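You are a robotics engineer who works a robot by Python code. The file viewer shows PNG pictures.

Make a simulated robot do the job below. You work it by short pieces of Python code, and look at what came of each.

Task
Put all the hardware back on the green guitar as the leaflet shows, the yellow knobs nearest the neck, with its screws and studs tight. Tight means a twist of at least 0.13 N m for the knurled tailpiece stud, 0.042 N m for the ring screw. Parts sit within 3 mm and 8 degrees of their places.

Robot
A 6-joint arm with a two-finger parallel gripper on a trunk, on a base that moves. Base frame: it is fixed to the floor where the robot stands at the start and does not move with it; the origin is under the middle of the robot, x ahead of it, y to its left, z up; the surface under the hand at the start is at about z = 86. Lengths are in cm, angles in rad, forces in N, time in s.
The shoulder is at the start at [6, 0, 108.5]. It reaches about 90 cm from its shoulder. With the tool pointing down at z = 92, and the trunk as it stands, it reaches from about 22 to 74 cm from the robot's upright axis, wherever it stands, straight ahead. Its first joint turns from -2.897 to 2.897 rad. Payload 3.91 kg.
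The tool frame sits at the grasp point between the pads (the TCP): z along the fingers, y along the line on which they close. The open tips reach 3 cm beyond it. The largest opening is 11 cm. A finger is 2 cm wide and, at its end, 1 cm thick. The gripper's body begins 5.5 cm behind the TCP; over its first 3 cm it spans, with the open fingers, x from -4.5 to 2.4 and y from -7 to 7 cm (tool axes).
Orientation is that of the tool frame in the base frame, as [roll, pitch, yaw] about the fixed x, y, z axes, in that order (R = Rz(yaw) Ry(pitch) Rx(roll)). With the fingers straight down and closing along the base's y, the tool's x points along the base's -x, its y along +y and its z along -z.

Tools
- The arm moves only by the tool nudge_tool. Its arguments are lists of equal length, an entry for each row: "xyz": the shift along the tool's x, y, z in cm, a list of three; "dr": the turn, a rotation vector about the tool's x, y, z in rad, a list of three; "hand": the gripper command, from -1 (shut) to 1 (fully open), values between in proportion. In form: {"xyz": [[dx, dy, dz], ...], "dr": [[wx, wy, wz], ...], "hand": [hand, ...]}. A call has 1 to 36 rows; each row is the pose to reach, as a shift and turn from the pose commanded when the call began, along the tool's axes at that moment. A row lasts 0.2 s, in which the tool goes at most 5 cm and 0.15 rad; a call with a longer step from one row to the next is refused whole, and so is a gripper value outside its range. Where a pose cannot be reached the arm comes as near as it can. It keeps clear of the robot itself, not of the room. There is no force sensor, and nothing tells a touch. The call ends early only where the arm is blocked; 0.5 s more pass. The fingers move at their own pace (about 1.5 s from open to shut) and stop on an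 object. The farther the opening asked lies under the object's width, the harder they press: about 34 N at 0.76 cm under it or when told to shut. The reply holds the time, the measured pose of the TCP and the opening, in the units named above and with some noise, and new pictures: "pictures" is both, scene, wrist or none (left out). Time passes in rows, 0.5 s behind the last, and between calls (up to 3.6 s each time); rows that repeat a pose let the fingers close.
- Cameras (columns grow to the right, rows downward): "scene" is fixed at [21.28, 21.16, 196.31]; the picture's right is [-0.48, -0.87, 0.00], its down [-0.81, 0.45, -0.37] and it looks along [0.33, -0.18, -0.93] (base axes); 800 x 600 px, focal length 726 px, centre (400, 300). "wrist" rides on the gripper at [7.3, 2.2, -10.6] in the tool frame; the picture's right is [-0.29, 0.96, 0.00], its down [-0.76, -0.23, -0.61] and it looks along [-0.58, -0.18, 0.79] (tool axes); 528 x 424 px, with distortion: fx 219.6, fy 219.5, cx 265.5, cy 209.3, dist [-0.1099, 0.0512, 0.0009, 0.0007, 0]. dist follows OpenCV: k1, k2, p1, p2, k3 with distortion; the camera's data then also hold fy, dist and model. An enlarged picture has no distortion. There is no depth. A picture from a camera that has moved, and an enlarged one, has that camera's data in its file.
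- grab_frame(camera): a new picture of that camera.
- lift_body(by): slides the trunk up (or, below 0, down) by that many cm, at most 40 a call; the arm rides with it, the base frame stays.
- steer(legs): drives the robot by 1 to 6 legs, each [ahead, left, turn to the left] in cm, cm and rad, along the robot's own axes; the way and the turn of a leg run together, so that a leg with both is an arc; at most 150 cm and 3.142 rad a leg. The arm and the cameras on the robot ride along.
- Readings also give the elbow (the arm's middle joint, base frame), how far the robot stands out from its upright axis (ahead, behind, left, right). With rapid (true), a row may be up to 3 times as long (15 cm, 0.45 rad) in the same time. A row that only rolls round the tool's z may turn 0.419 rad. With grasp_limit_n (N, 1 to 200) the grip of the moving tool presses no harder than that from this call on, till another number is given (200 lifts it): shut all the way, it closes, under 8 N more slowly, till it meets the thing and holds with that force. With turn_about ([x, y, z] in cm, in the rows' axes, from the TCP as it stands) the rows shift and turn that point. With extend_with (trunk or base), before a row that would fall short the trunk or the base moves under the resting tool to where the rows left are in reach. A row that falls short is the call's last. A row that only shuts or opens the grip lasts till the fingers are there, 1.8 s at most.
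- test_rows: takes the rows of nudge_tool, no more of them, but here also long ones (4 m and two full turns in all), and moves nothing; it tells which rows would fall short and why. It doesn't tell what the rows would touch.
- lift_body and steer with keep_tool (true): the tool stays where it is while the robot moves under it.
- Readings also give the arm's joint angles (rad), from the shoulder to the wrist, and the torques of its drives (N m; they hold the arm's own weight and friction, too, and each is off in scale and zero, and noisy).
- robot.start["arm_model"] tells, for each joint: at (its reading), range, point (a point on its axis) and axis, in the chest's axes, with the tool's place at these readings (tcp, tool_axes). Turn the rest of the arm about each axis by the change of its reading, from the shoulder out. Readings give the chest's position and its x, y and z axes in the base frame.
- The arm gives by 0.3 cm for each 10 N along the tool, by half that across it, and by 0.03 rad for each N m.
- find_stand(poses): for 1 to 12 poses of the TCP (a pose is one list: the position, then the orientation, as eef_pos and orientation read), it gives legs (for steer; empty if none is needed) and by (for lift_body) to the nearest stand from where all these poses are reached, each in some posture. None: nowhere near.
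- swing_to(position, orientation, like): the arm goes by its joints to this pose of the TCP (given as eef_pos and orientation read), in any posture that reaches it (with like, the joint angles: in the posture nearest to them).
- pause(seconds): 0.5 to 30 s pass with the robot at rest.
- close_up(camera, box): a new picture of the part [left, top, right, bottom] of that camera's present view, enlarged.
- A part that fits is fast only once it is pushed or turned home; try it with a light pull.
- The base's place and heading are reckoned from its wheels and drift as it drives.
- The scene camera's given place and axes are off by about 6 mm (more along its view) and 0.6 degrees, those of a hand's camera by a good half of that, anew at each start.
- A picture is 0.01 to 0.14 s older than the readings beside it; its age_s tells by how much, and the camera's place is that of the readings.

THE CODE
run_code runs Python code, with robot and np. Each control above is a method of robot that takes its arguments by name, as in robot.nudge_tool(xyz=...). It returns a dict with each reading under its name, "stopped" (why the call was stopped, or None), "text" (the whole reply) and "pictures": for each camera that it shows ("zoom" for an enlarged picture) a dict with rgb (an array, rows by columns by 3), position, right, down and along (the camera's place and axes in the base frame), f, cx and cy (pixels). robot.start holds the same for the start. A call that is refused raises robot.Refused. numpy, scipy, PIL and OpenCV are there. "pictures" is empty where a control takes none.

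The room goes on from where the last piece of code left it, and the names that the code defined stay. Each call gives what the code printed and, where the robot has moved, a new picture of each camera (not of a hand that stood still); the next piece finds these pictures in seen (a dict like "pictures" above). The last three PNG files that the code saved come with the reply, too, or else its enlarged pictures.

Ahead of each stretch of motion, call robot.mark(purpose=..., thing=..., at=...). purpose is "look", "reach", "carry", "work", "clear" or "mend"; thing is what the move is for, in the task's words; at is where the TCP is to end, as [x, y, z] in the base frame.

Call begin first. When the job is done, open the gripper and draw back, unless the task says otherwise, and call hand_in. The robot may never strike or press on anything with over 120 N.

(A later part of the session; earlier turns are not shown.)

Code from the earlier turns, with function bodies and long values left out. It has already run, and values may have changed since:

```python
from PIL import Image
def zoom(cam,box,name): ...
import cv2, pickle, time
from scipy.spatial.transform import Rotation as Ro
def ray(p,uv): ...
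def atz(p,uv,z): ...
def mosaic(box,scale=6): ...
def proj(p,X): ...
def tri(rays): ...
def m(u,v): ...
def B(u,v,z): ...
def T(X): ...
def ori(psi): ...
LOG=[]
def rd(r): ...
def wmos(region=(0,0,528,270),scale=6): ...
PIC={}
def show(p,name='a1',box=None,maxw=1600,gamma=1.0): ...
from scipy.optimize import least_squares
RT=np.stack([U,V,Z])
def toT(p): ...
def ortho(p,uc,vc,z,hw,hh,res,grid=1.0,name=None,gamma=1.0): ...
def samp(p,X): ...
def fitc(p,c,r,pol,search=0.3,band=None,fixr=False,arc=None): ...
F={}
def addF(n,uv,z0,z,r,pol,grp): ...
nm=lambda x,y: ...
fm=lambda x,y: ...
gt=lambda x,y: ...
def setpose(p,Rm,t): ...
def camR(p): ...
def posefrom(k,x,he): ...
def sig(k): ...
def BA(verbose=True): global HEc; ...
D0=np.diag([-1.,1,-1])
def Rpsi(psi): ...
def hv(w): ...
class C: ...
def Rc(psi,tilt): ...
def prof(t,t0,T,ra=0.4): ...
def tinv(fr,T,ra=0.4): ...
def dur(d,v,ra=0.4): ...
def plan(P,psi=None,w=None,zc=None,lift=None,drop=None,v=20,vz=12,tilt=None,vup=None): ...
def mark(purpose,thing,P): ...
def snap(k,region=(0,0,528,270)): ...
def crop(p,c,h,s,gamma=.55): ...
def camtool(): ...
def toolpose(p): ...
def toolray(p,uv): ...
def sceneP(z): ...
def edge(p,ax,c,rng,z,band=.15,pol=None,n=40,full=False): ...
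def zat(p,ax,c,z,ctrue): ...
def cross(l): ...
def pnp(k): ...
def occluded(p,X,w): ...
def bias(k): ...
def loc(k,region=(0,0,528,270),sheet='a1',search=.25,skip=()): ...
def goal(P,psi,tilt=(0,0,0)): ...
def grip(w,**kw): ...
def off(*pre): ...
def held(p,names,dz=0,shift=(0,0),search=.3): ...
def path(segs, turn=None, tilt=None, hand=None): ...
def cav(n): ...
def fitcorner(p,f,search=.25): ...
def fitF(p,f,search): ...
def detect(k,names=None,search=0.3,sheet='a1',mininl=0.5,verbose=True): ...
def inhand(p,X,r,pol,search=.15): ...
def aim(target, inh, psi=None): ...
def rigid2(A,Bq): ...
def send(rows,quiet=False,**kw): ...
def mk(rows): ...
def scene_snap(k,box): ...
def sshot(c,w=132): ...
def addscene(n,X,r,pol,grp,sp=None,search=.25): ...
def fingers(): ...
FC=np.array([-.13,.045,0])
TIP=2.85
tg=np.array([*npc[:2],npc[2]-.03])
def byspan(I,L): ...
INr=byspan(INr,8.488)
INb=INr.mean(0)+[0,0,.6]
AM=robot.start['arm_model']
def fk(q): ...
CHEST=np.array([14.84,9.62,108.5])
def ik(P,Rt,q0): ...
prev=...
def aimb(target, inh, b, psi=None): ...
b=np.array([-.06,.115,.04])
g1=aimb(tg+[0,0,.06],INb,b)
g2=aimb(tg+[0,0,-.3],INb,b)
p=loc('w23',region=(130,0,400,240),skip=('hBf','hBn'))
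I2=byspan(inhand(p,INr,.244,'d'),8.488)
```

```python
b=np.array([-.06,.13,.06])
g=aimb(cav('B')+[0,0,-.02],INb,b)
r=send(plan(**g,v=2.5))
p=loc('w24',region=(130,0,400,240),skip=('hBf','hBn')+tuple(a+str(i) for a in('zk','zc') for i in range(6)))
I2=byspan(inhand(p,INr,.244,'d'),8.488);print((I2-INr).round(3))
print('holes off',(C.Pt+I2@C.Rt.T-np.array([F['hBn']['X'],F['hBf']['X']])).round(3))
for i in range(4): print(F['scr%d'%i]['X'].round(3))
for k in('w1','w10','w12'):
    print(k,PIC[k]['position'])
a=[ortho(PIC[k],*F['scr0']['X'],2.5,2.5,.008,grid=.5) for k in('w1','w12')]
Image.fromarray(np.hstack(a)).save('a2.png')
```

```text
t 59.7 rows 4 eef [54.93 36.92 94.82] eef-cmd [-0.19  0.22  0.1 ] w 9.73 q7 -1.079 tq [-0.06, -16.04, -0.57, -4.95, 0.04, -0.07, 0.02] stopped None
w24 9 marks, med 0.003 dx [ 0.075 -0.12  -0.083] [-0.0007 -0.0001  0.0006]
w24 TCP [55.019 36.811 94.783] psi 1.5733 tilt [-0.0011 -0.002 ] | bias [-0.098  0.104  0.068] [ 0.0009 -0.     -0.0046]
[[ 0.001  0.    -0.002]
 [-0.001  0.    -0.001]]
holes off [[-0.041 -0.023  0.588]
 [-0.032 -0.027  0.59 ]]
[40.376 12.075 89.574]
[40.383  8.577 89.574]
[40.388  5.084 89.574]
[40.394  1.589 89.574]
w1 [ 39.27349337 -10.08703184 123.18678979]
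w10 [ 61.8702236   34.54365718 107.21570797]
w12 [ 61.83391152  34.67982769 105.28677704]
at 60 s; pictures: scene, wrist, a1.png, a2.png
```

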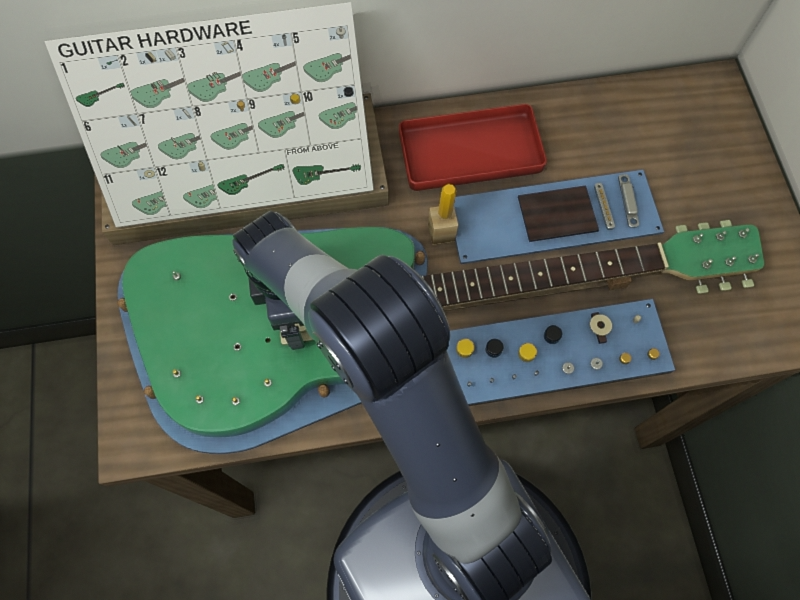

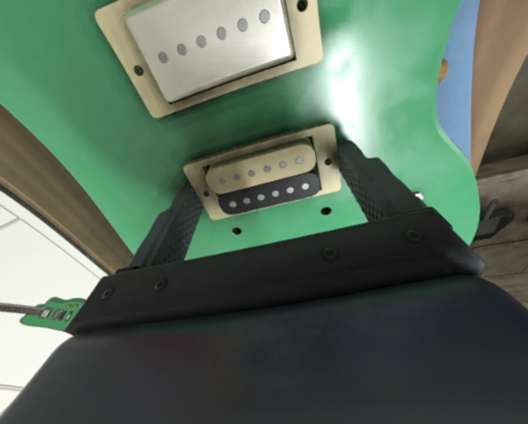

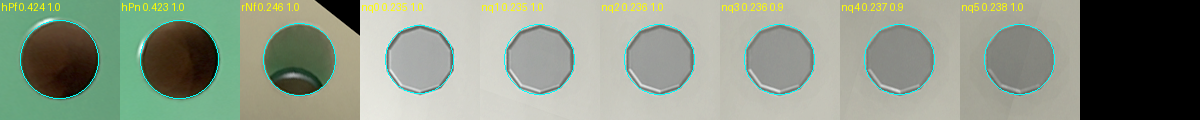

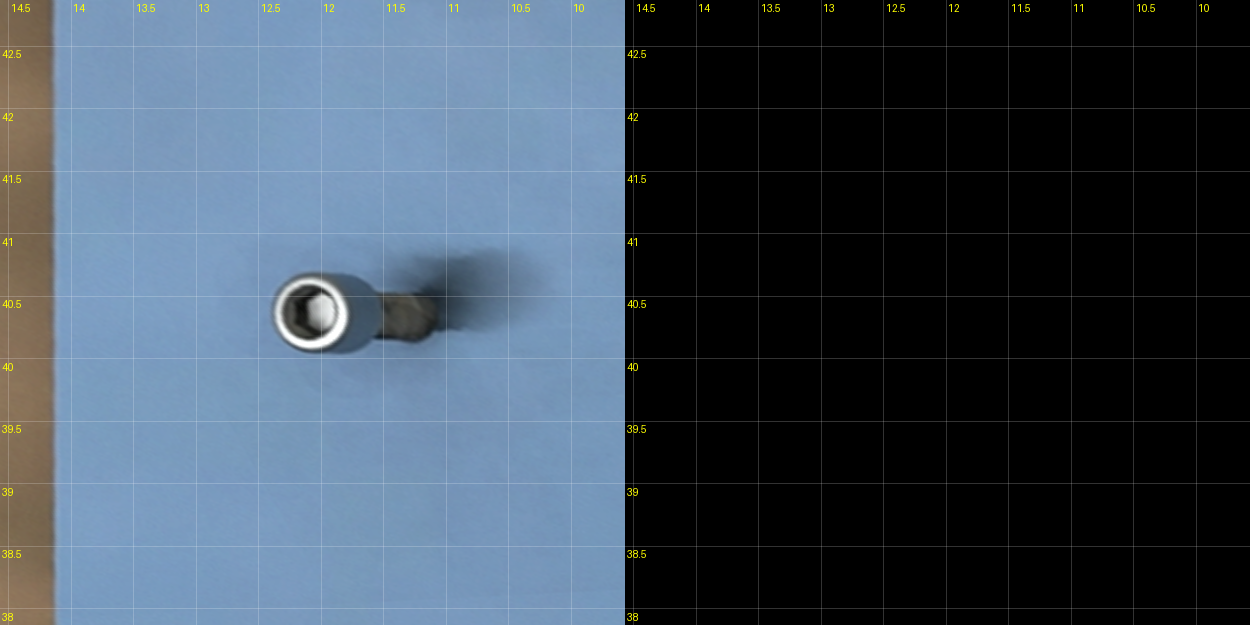

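```python
mark('clear','second pickup ring',C.P+[0,0,4])
r=grip(10.7)
off('hB','zk','zc')
sc=F['scr0']['X'];XO=.45
C.bias=np.array([-.1,.12,.03]);C.rb=np.array([0,0,-.002])
g=goal(np.array([sc[0]+XO,sc[1],89.2+TIP])-Rpsi(0)@FC,0.);P=g['P']
rows=path([([C.P[0],C.P[1],98.5],10,1.5),([P[0],P[1],98.5],20,1.),(P,9,0)],turn=(g['psi'],1,1),tilt=g['tilt'],hand=[(1,.15,2.0)])
mark('reach','ring screw',P)
print(robot.test_rows(**mk(rows))['text'])
r=send(rows)
p=loc('w25');show(p,'a2')
print('fingers off',(C.Pt+C.Rt@(FC+[XO,0,TIP])-sc).round(3))
sp=sshot(cav('B'))
for n,h in(('rDn','hBn'),('rDf','hBf')): addscene(n,F[h]['X']+[0,0,.6],.243,'d','ringtop',sp,search=.15);print((F[n]['X']-F[h]['X']).round(3))
ortho(sp,*cav('B')[:2],cav('B')[2]+.6,4,6,.0125,name='a3')
```

```text
t 60.4 rows 1 eef [54.89 36.91 94.78] eef-cmd [-0.23  0.2   0.06] w 10.75 q7 -1.084 tq [0.62, -16.99, -0.52, -5.33, -0.09, 0.09, 0.08] stopped None
every row is in reach
t 64.6 rows 20 eef [40.71 11.74 92.07] eef-cmd [-0.08 -0.17  0.05] w 2.01 q7 -0.168 tq [-0.14, -9.9, -0.51, -2.58, -0.07, 0.0, 0.06] stopped None
w25 7 marks, med 0.003 dx [-0.063 -0.099  0.046] [-0.0014  0.0004 -0.0003]
w25 TCP [40.609 11.877 92.146] psi 0.0043 tilt [-0.0039 -0.0029] | bias [-0.187 -0.032  0.126] [-0.0039 -0.0029  0.0023]
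fingers off [-0.079 -0.165 -0.28 ]
rDn [50.759 36.856 92.523] 0.24 1.0
[0.003 0.022 0.6  ]
rDf [59.24  36.868 92.523] 0.24 1.0
[0.005 0.016 0.6  ]
at 65 s; pictures: scene, wrist, a1.png, a2.png, a3.png
```

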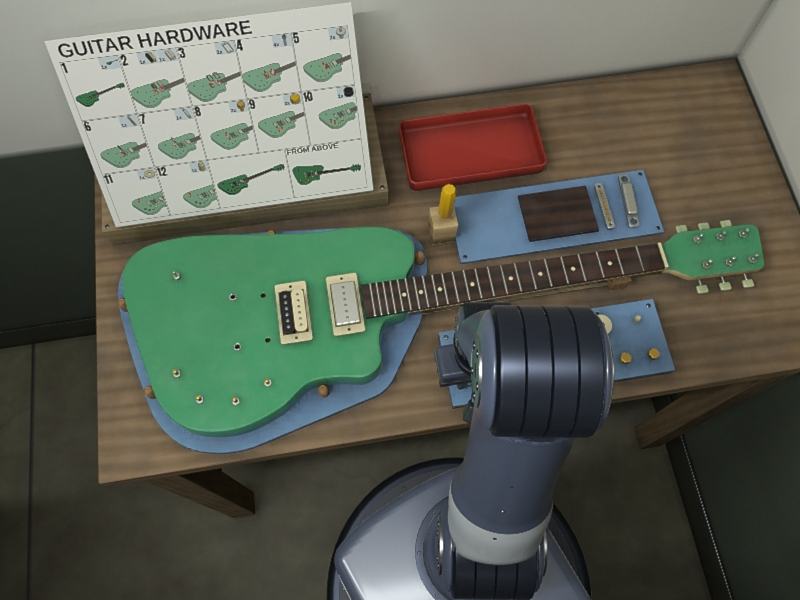

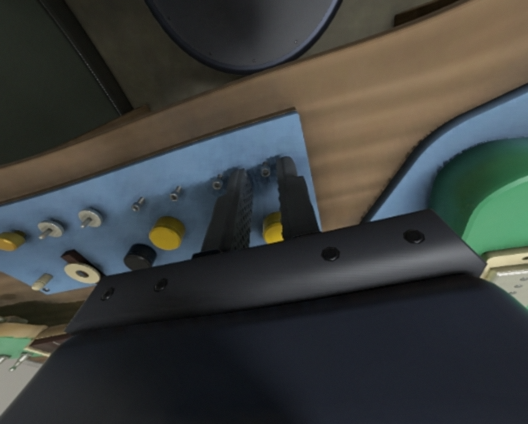

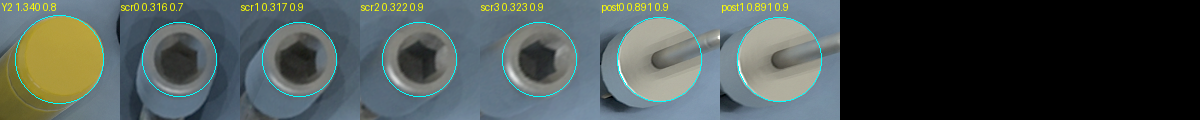

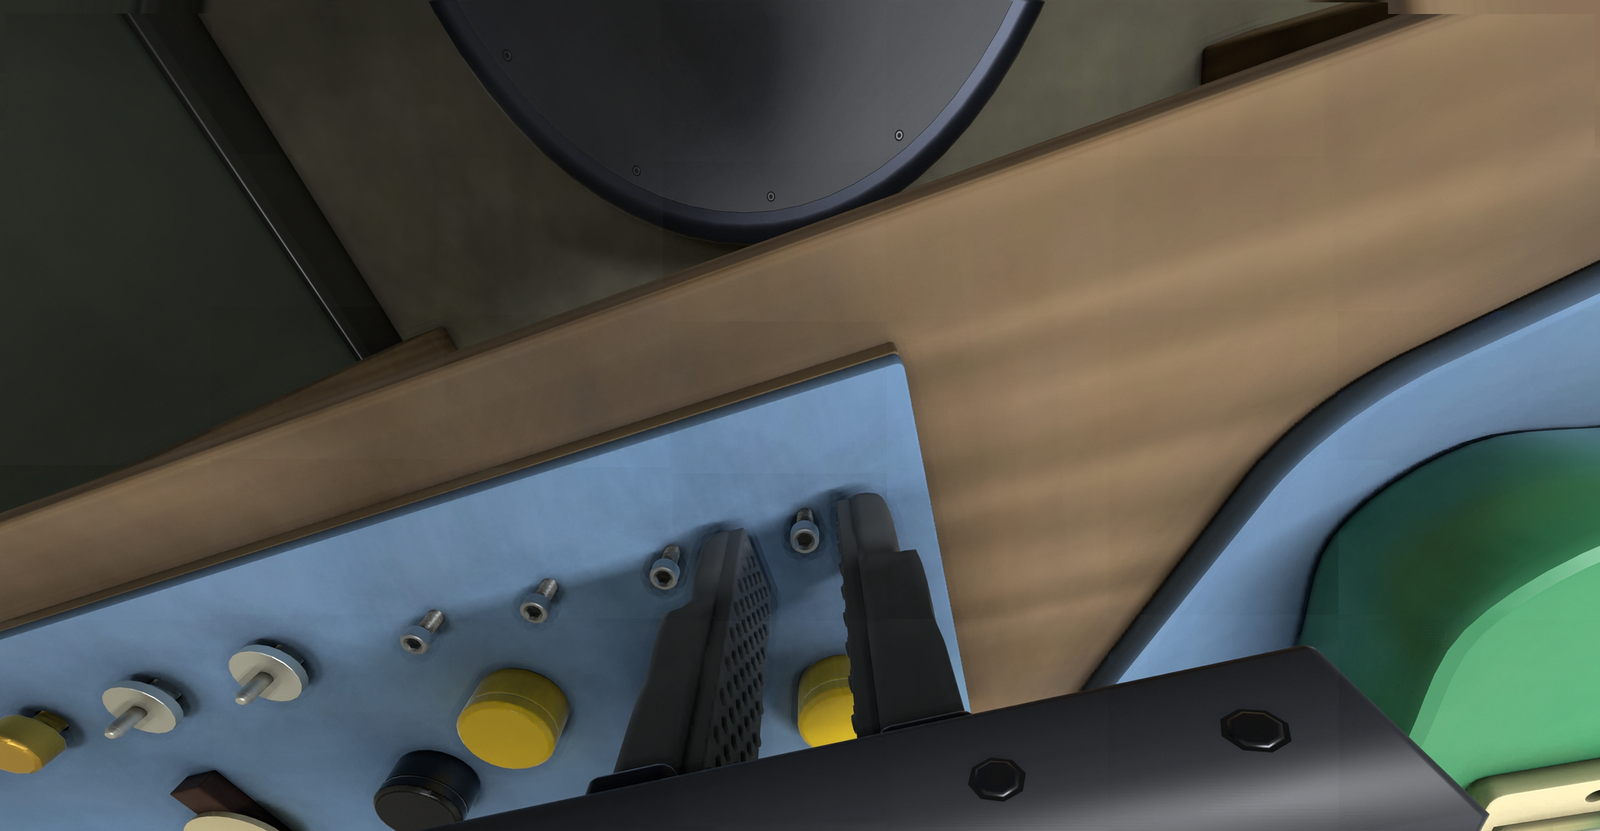

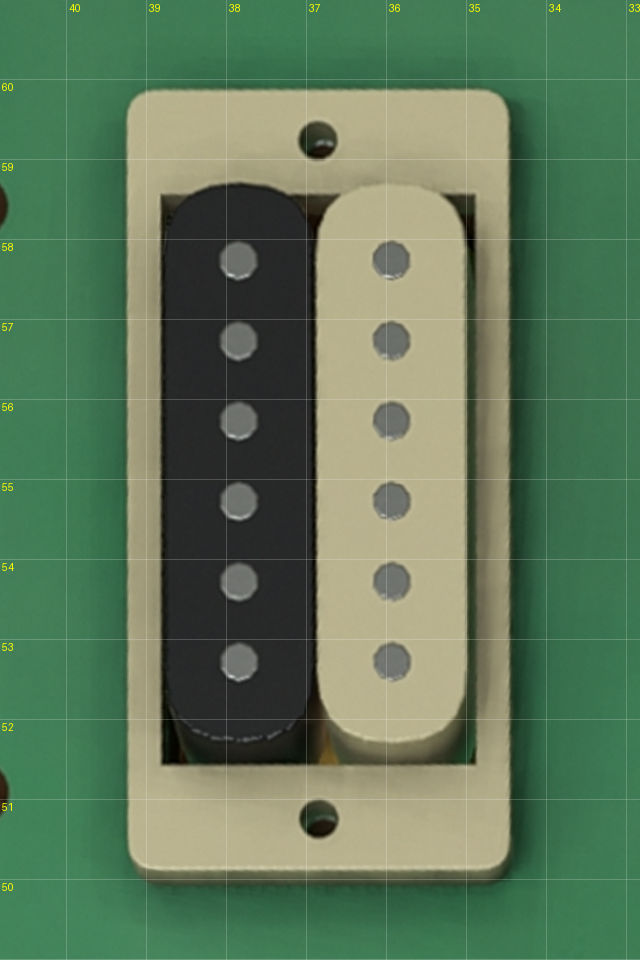

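```python
for i in range(6):
    addscene('yk%d'%i,F['zk%d'%i]['X'],.228,'l','np',sp,search=.15);addscene('yc%d'%i,F['zc%d'%i]['X'],.237,'d','np',sp,search=.15)
g=aim(np.array([sc[0],sc[1],89.2]),FC+[XO,0,TIP])
rows=plan(**g,v=2);r=send(rows+[(C.P*0+g['P'],g['psi'],C.tilt,0)])
off('scr0')
p=loc('w26',region=(0,100,330,290))
def around(p,X,h=110,s=4,gamma=.6): return crop(p,proj(p,X),h,s,gamma)
Image.fromarray(around(p,sc)).save('a2.png')
q=fitc(p,sc,.32,'r',.15);print(q,(q['c']-C.Pt)@C.Rt)
```

```text
yk0 [52.478 37.787 93.163] 0.229 1.0
yc0 [52.482 35.888 93.163] 0.237 0.93
yk1 [53.475 37.79  93.163] 0.229 1.0
yc1 [53.478 35.889 93.163] 0.237 0.92
yk2 [54.474 37.792 93.163] 0.23 1.0
yc2 [54.477 35.892 93.163] 0.237 0.9
yk3 [55.472 37.794 93.163] 0.23 1.0
yc3 [55.476 35.894 93.163] 0.236 0.92
yk4 [56.467 37.795 93.163] 0.231 1.0
yc4 [56.47  35.895 93.163] 0.237 0.93
yk5 [57.466 37.797 93.163] 0.231 1.0
yc5 [57.471 35.899 93.163] 0.236 0.86
t 66.2 rows 4 eef [40.8  12.05 92.04] eef-cmd [-0.07 -0.02  0.11] w 0.49 q7 -0.173 tq [-0.79, -7.63, -0.47, -2.75, 0.48, 0.03, -0.01] stopped None
w26 7 marks, med 0.002 dx [ 0.023 -0.008 -0.091] [0.0011 0.0011 0.0004]
w26 TCP [40.701 12.112 92.068] psi 0.0043 tilt [ 0.0031 -0.0049] | bias [-0.173  0.037  0.142] [ 0.0031 -0.0049  0.0023]
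{'c': array([40.38036351, 12.18081064, 89.57441578]), 'r': np.float64(0.319389669740195), 'inl': 0.4888888888888889, 'con': 5.265999735468122} [0.33303284 0.06283171 2.49185369]
at 66 s; pictures: scene, wrist, a1.png, a2.png
```

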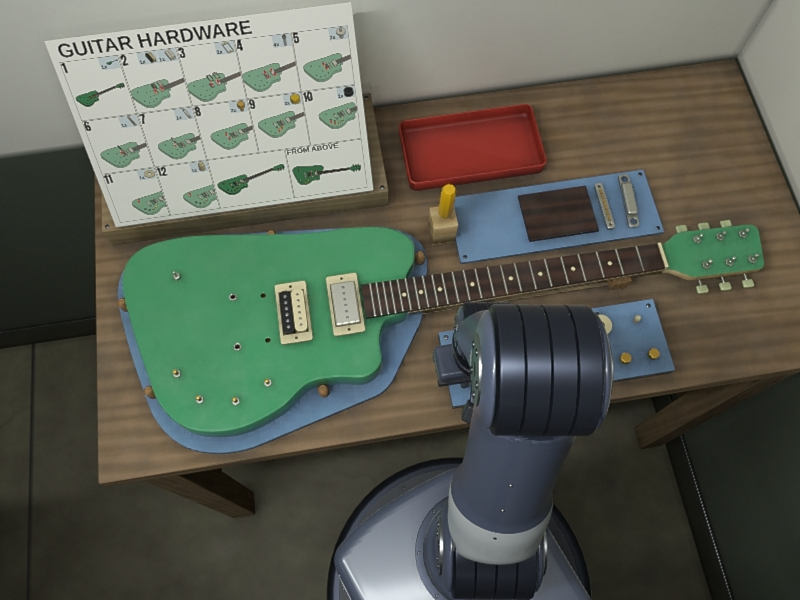

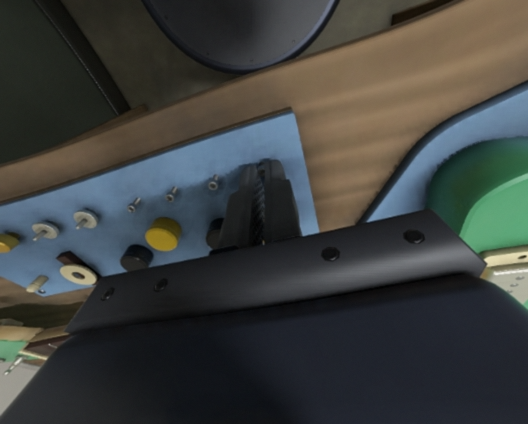

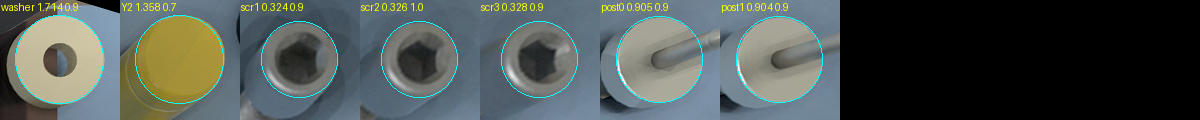

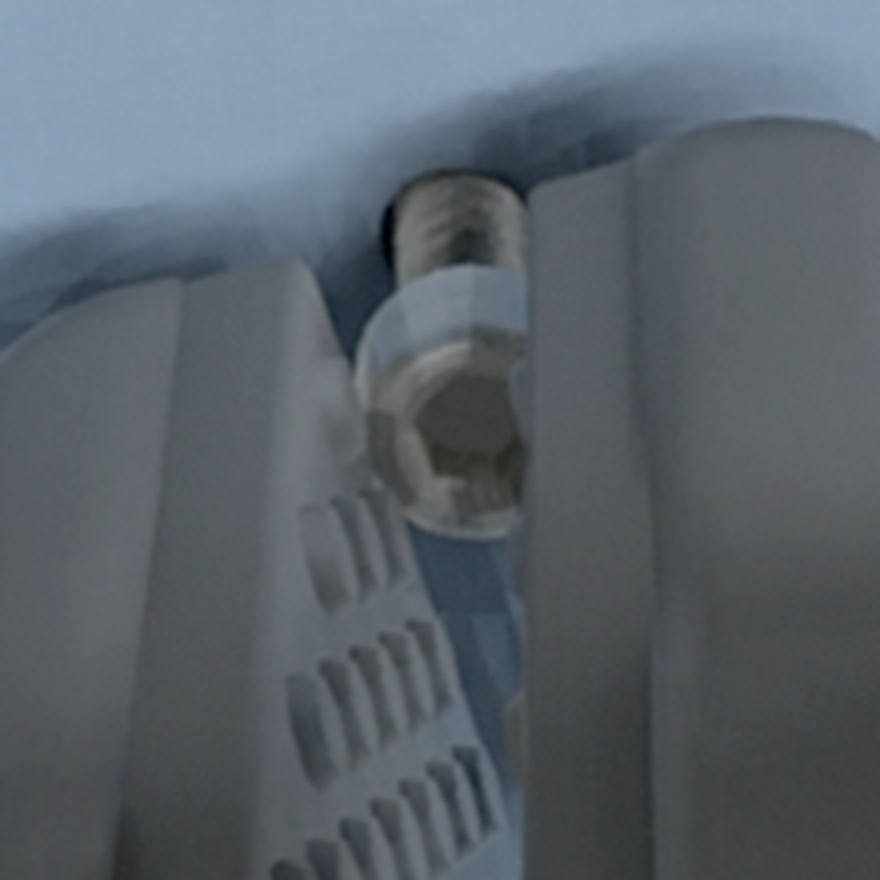

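```python
INh=np.array([.333,.062,2.49])
hole=(F['hBf']['X']+F['rDf']['X'])/2;hole[2]=F['rDf']['X'][2]
C.bias=np.array([-.13,.12,.05]);C.rb=np.array([0,0,0.])
g=goal(np.array([hole[0],hole[1],98.3])-Rpsi(0)@(INh*[1,1,0]),0.);P=g['P']
rows=path([(C.P+[0,-.04,2.2],4,.4),([C.P[0],C.P[1]-.04,99.3],12,2.5),([P[0],P[1],99.3],20,.5),(P,4,0)],turn=(g['psi'],2,2),tilt=g['tilt'])
mark('carry','ring screw',P)
r=send(rows)
p=loc('w27');show(p,'a2')
Image.fromarray(around(p,C.Pt+C.Rt@(INh+[0,0,1]),h=140,s=4)).save('a3.png')
print(proj(p,C.Pt+C.Rt@(INh+[0,0,1])))
```

```text
t 70.9 rows 18 eef [59.52 36.67 98.24] eef-cmd [-0.18 -0.01 -0.01] w 0.49 q7 0.443 tq [0.41, -18.11, -0.42, -5.76, 0.04, 0.01, -0.01] stopped None
w27 30 marks, med 0.006 dx [-0.114 -0.059 -0.01 ] [ 0.0014 -0.0001 -0.0009]
w27 TCP [59.481 36.697 98.21 ] psi 0.0035 tilt [-0.0032 -0.0019] | bias [-0.22  0.02 -0.04] [-0.0032 -0.0019  0.0035]
[1647.0099157 1076.2284529]
at 71 s; pictures: scene, wrist, a1.png, a2.png, a3.png
```

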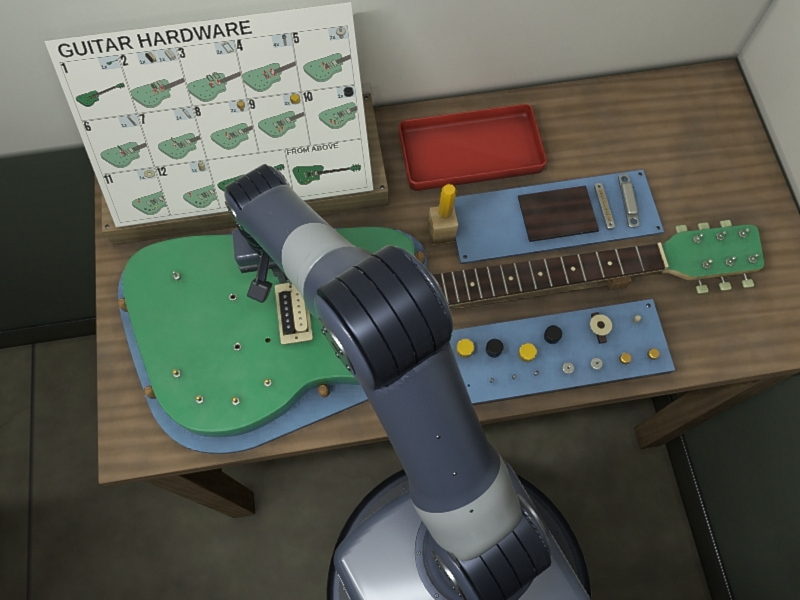

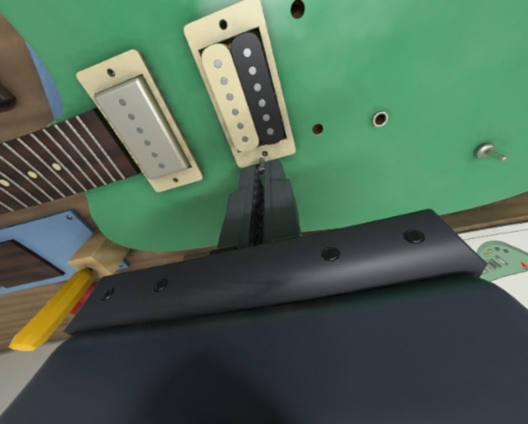

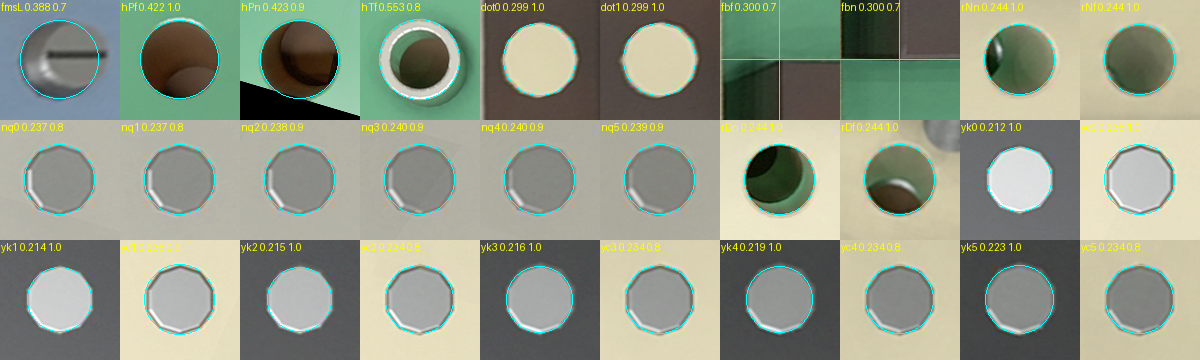

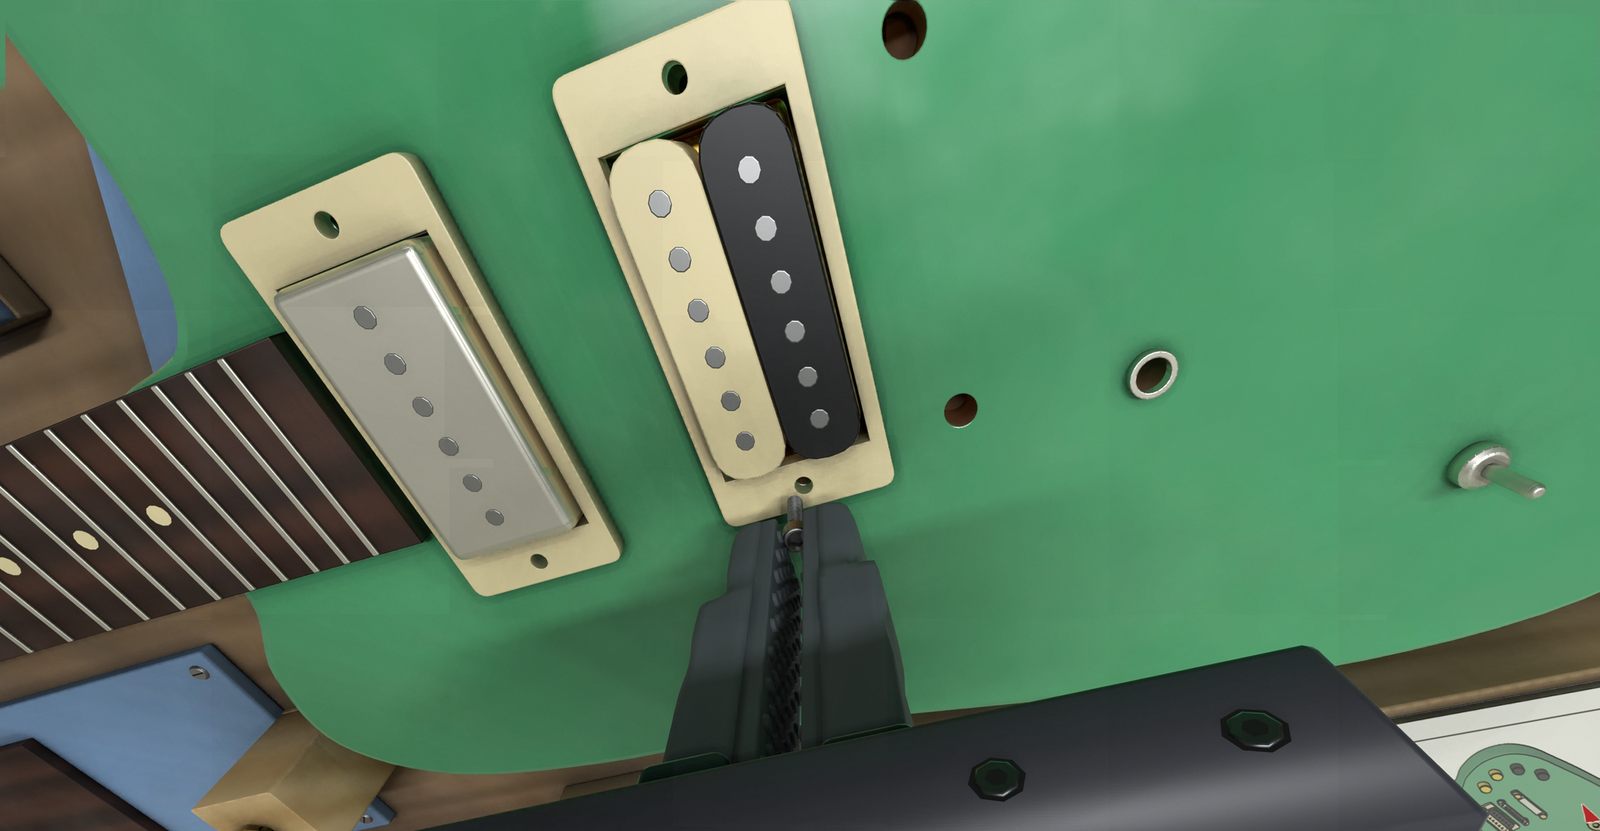

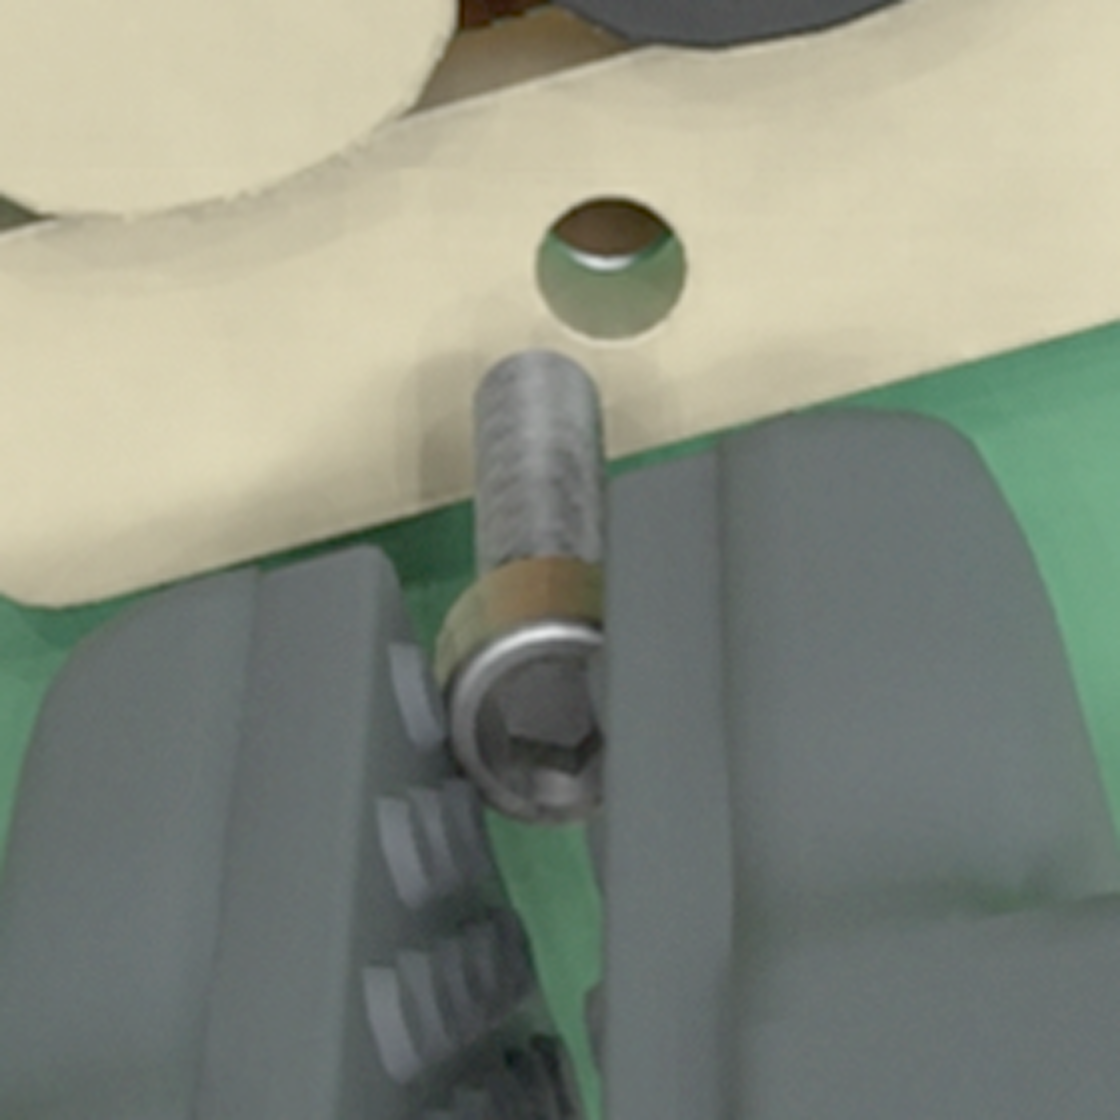

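```python
def toolpic(p):
    q=dict(p);Rct,tct=camtool();setpose(q,D0@Rct,D0@tct);return q
def fit_tool(p,x,r,pol,search=.1,arc=None,fixr=False,band=None):
    q=fitc(toolpic(p),D0@np.array(x),r,pol,search,arc=arc,fixr=fixr,band=band);return D0@q['c'],q
o,d=toolray(p,(1641.25,1039.25));X=o+d*(.333-o[0])/d[0];print('tip by hand',X)
for L in (X[2],):
    x,q=fit_tool(p,[.333,.062,L],.175,'d',0,arc=(75,250));print(x,q)
x,q=fit_tool(p,INh,.32,'r',0,arc=(230,400),band=.06);print('head',x,q)
tp=toolpic(p)
a=[ortho(tp,-.333,.062,-z_,.8,.8,.003,grid=.2,gamma=.6) for z_ in (X[2],2.49)]
Image.fromarray(np.hstack(a)).save('a1.png')
```

```text
tip by hand [ 0.333      -0.02532038  4.54986991]
[ 0.34022497 -0.01848734  4.54986991] {'c': array([-0.34022497, -0.01848734, -4.54986991]), 'r': np.float64(0.1977393440630949), 'inl': 1.0, 'con': 36.59893408272041}
head [0.35172154 0.06230248 2.49      ] {'c': array([-0.35172154,  0.06230248, -2.49      ]), 'r': np.float64(0.3342084321488361), 'inl': 0.6555555555555556, 'con': 3.4833502731563266}
at 71 s; pictures: a1.png
```

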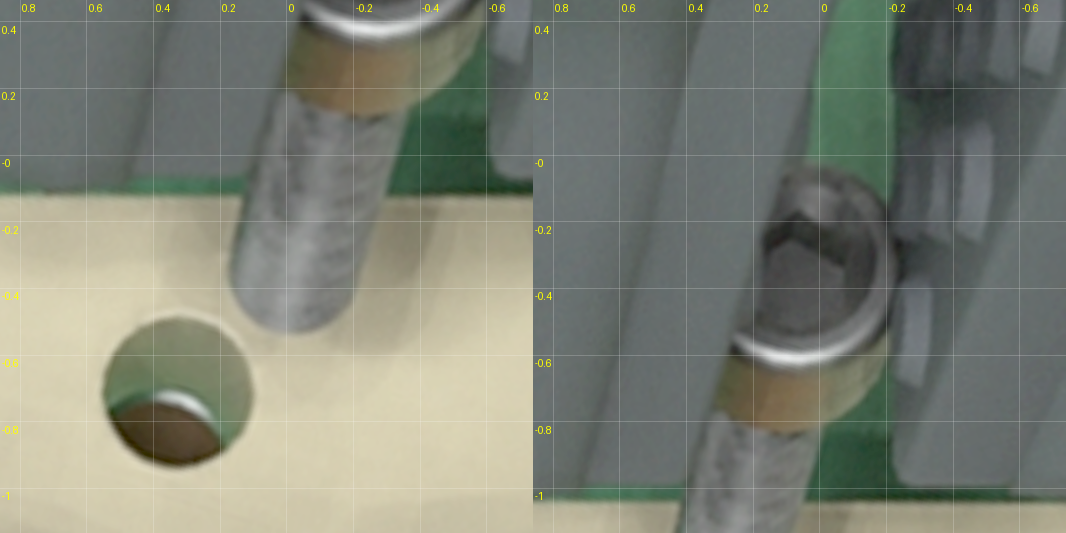

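```python
def aim2(target,inh,psi,tilt=(0,0),b=None):
    # command for the in-hand point at target, with a new orientation
    Rn=Rc(psi,[tilt[0],tilt[1],0]);b=C.bias if b is None else np.array(b)
    return dict(P=np.array(target)-Rn@inh-b,psi=psi-C.rb[2],tilt=np.array([tilt[0]-C.rb[0],tilt[1]-C.rb[1],0]))
x,q=fit_tool(p,[.35,-.01,4.52],.19,'d',0,arc=(75,250));INt=x.copy();print(INt)
g=aim2(hole+[0,0,.15],INt,0.,(.033,0),b=(-.19,.06,.02))
r=send(plan(**g,v=3))
p=loc('w28',region=(100,0,400,215))
x,q=fit_tool(p,INt,.19,'d',0,arc=(75,250));print(x,q['r'],q['inl'])
print('tip off',(C.Pt+C.Rt@INt-hole).round(3))
Image.fromarray(around(p,hole,h=110,s=4)).save('a2.png')
```

```text
[ 0.35302578 -0.01402601  4.52      ]
t 72.1 rows 4 eef [59.66 36.57 97.21] eef-cmd [-0.12 -0.09  0.04] w 0.49 q7 0.412 tq [-0.34, -18.45, -0.51, -5.54, -0.01, -0.06, 0.06] stopped None
w28 25 marks, med 0.004 dx [ 0.041 -0.033 -0.04 ] [-0.0011  0.     -0.0022]
w28 TCP [59.668 36.709 97.24 ] psi -0.0032 tilt [0.0306 0.0035] | bias [-0.113  0.045  0.07 ] [-0.0055  0.0016  0.0003]
[ 0.31253798 -0.02861327  4.52      ] 0.20979202685068085 0.36666666666666664
tip off [ 0.061 -0.025  0.201]
at 72 s; pictures: scene, wrist, a1.png, a2.png
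```

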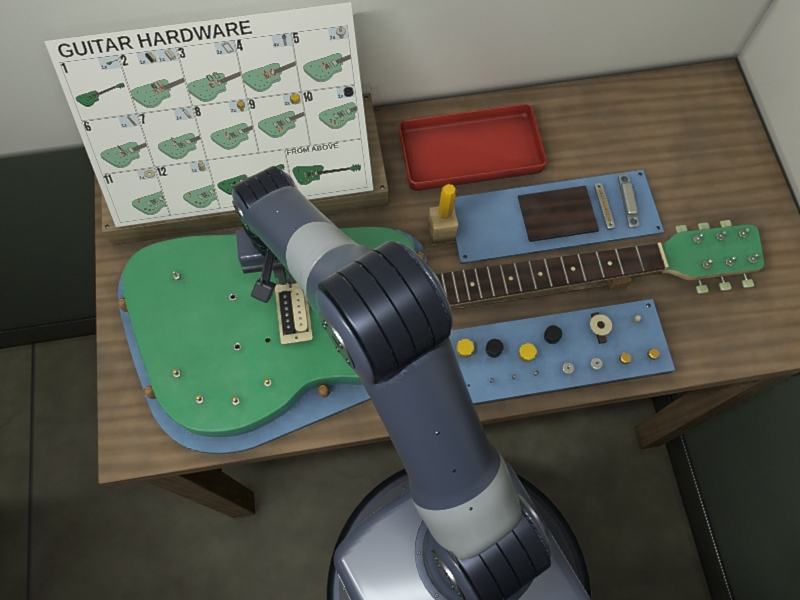

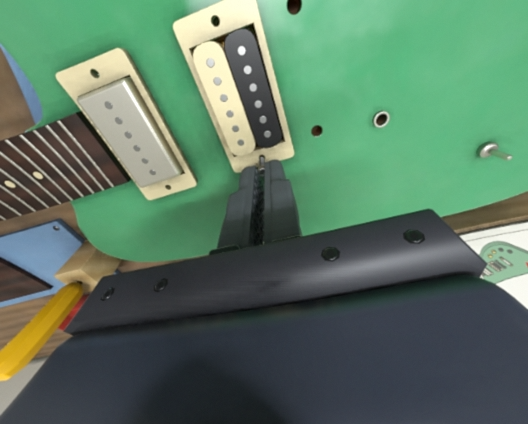

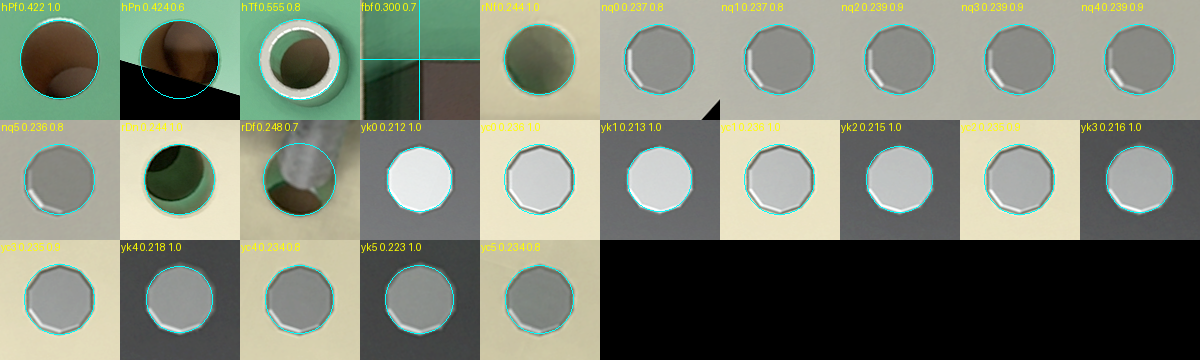

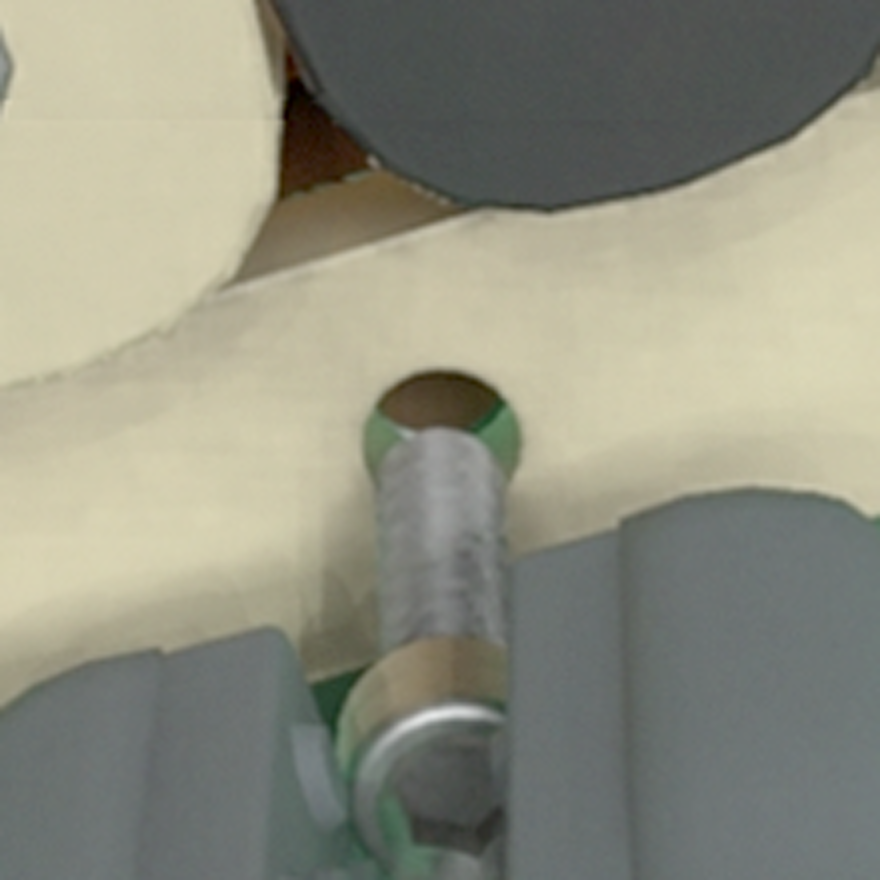

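```python
def aimb(target,inh,b,psi=None):
    g=aim(target,inh,psi);g['P']=g['P']+C.bias-np.array(b);return g
b=(-.15,.05,.05)
g1=aimb(hole+[0,0,.1],INt,b);g2=aimb(hole+[0,0,-.42],INt,b)
r=send(path([(g1['P'],1.5,0),(g2['P'],1.2,0)]))
p=loc('w29',region=(100,0,400,215),skip=('rDf',))
print('tip off',(C.Pt+C.Rt@INt-hole).round(3))
ref=PIC['w28']
def handcmp(k0,k1,x,h=90,s=4,name='a2'):
    im=[]
    for k in(k0,k1):
        q=proj(toolpic(PIC[k]),D0@np.array(x));a=crop(PIC[k],np.round(q),h,s,.6).copy();c=h*s
        cv2.line(a,(c,0),(c,2*c),(255,0,0),1);cv2.line(a,(0,c),(2*c,c),(255,0,0),1);im.append(a)
    Image.fromarray(np.hstack(im)).save(name+'.png')
handcmp('w28','w29',INh)
```

```text
t 73.7 rows 7 eef [59.65 36.77 96.56] eef-cmd [-0.1   0.09 -0.01] w 0.49 q7 0.412 tq [-0.07, -17.98, -0.49, -5.51, 0.01, -0.04, 0.07] stopped None
w29 22 marks, med 0.003 dx [-0.041 -0.123  0.052] [-0.001   0.0002 -0.0025]
w29 TCP [59.642 36.712 96.686] psi -0.0028 tilt [0.0304 0.0031] | bias [-0.114  0.028  0.116] [-0.0058  0.0012  0.0007]
tip off [ 0.038 -0.023 -0.354]
at 74 s; pictures: scene, wrist, a1.png, a2.png
```

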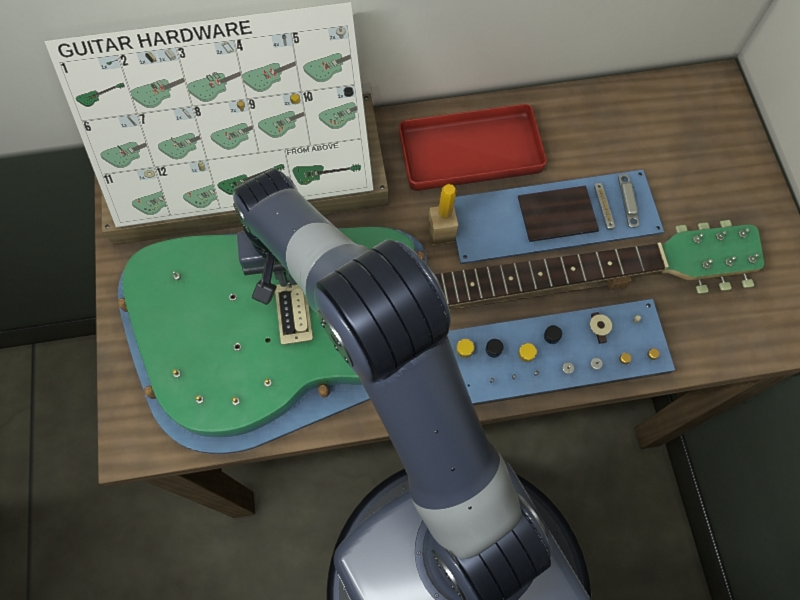

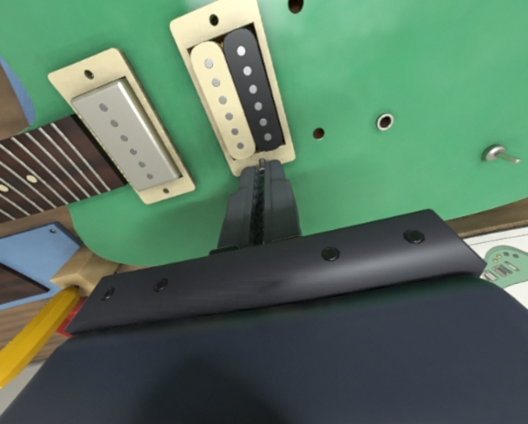

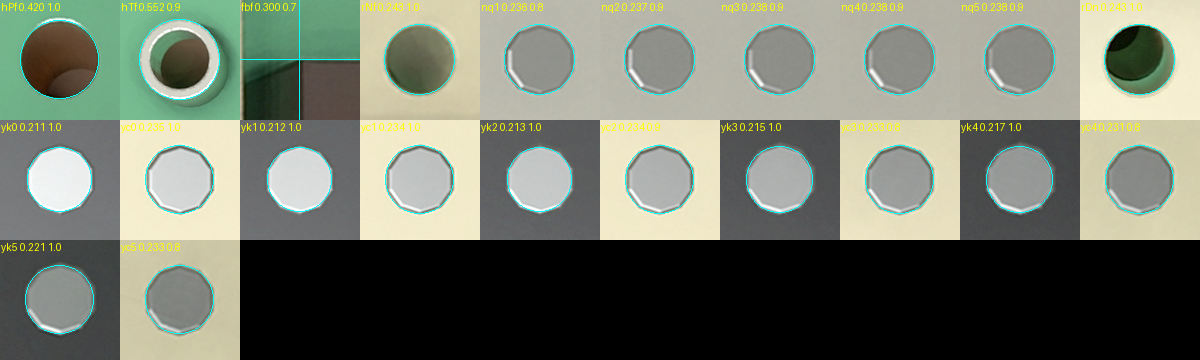

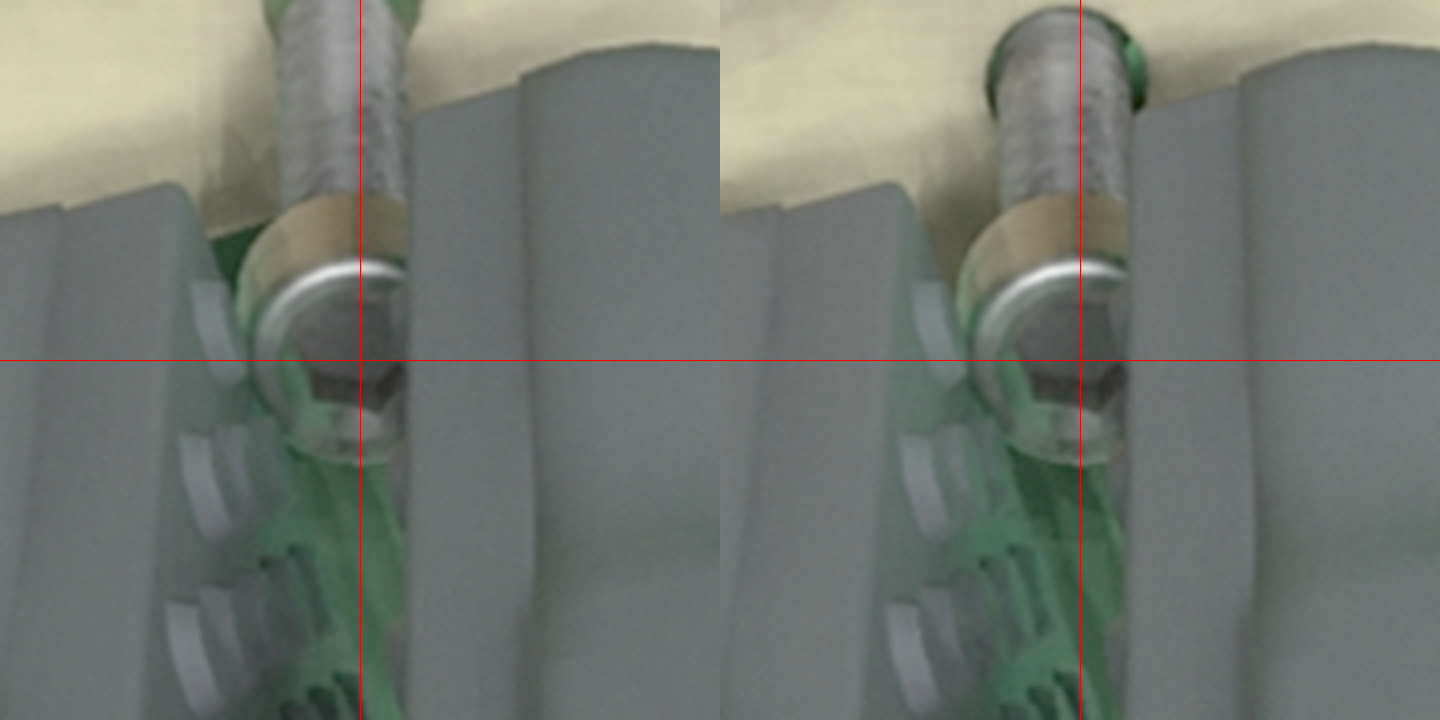

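```python
b=(-.13,.04,.08)
g=aimb(F['hBf']['X']+[0,0.005,-.4],INt,b)
r=send(plan(**g,v=1.2))
p=loc('w30',region=(100,0,400,215),skip=('rDf',))
print('tip off',(C.Pt+C.Rt@INt-hole).round(3))
handcmp('w28','w30',INh)
```

```text
t 75.0 rows 5 eef [59.6  36.79 96.03] eef-cmd [-0.13  0.09  0.07] w 0.49 q7 0.414 tq [-0.35, -18.6, -0.45, -5.2, 0.1, 0.11, 0.03] stopped None
w30 22 marks, med 0.003 dx [-0.045  0.034  0.029] [-0.0012  0.0003 -0.0004]
w30 TCP [59.551 36.758 96.044] psi -0.0029 tilt [0.0301 0.003 ] | bias [-0.182  0.066  0.084] [-0.006   0.0011  0.0006]
tip off [-0.054  0.022 -0.996]
at 75 s; pictures: scene, wrist, a1.png, a2.png
```

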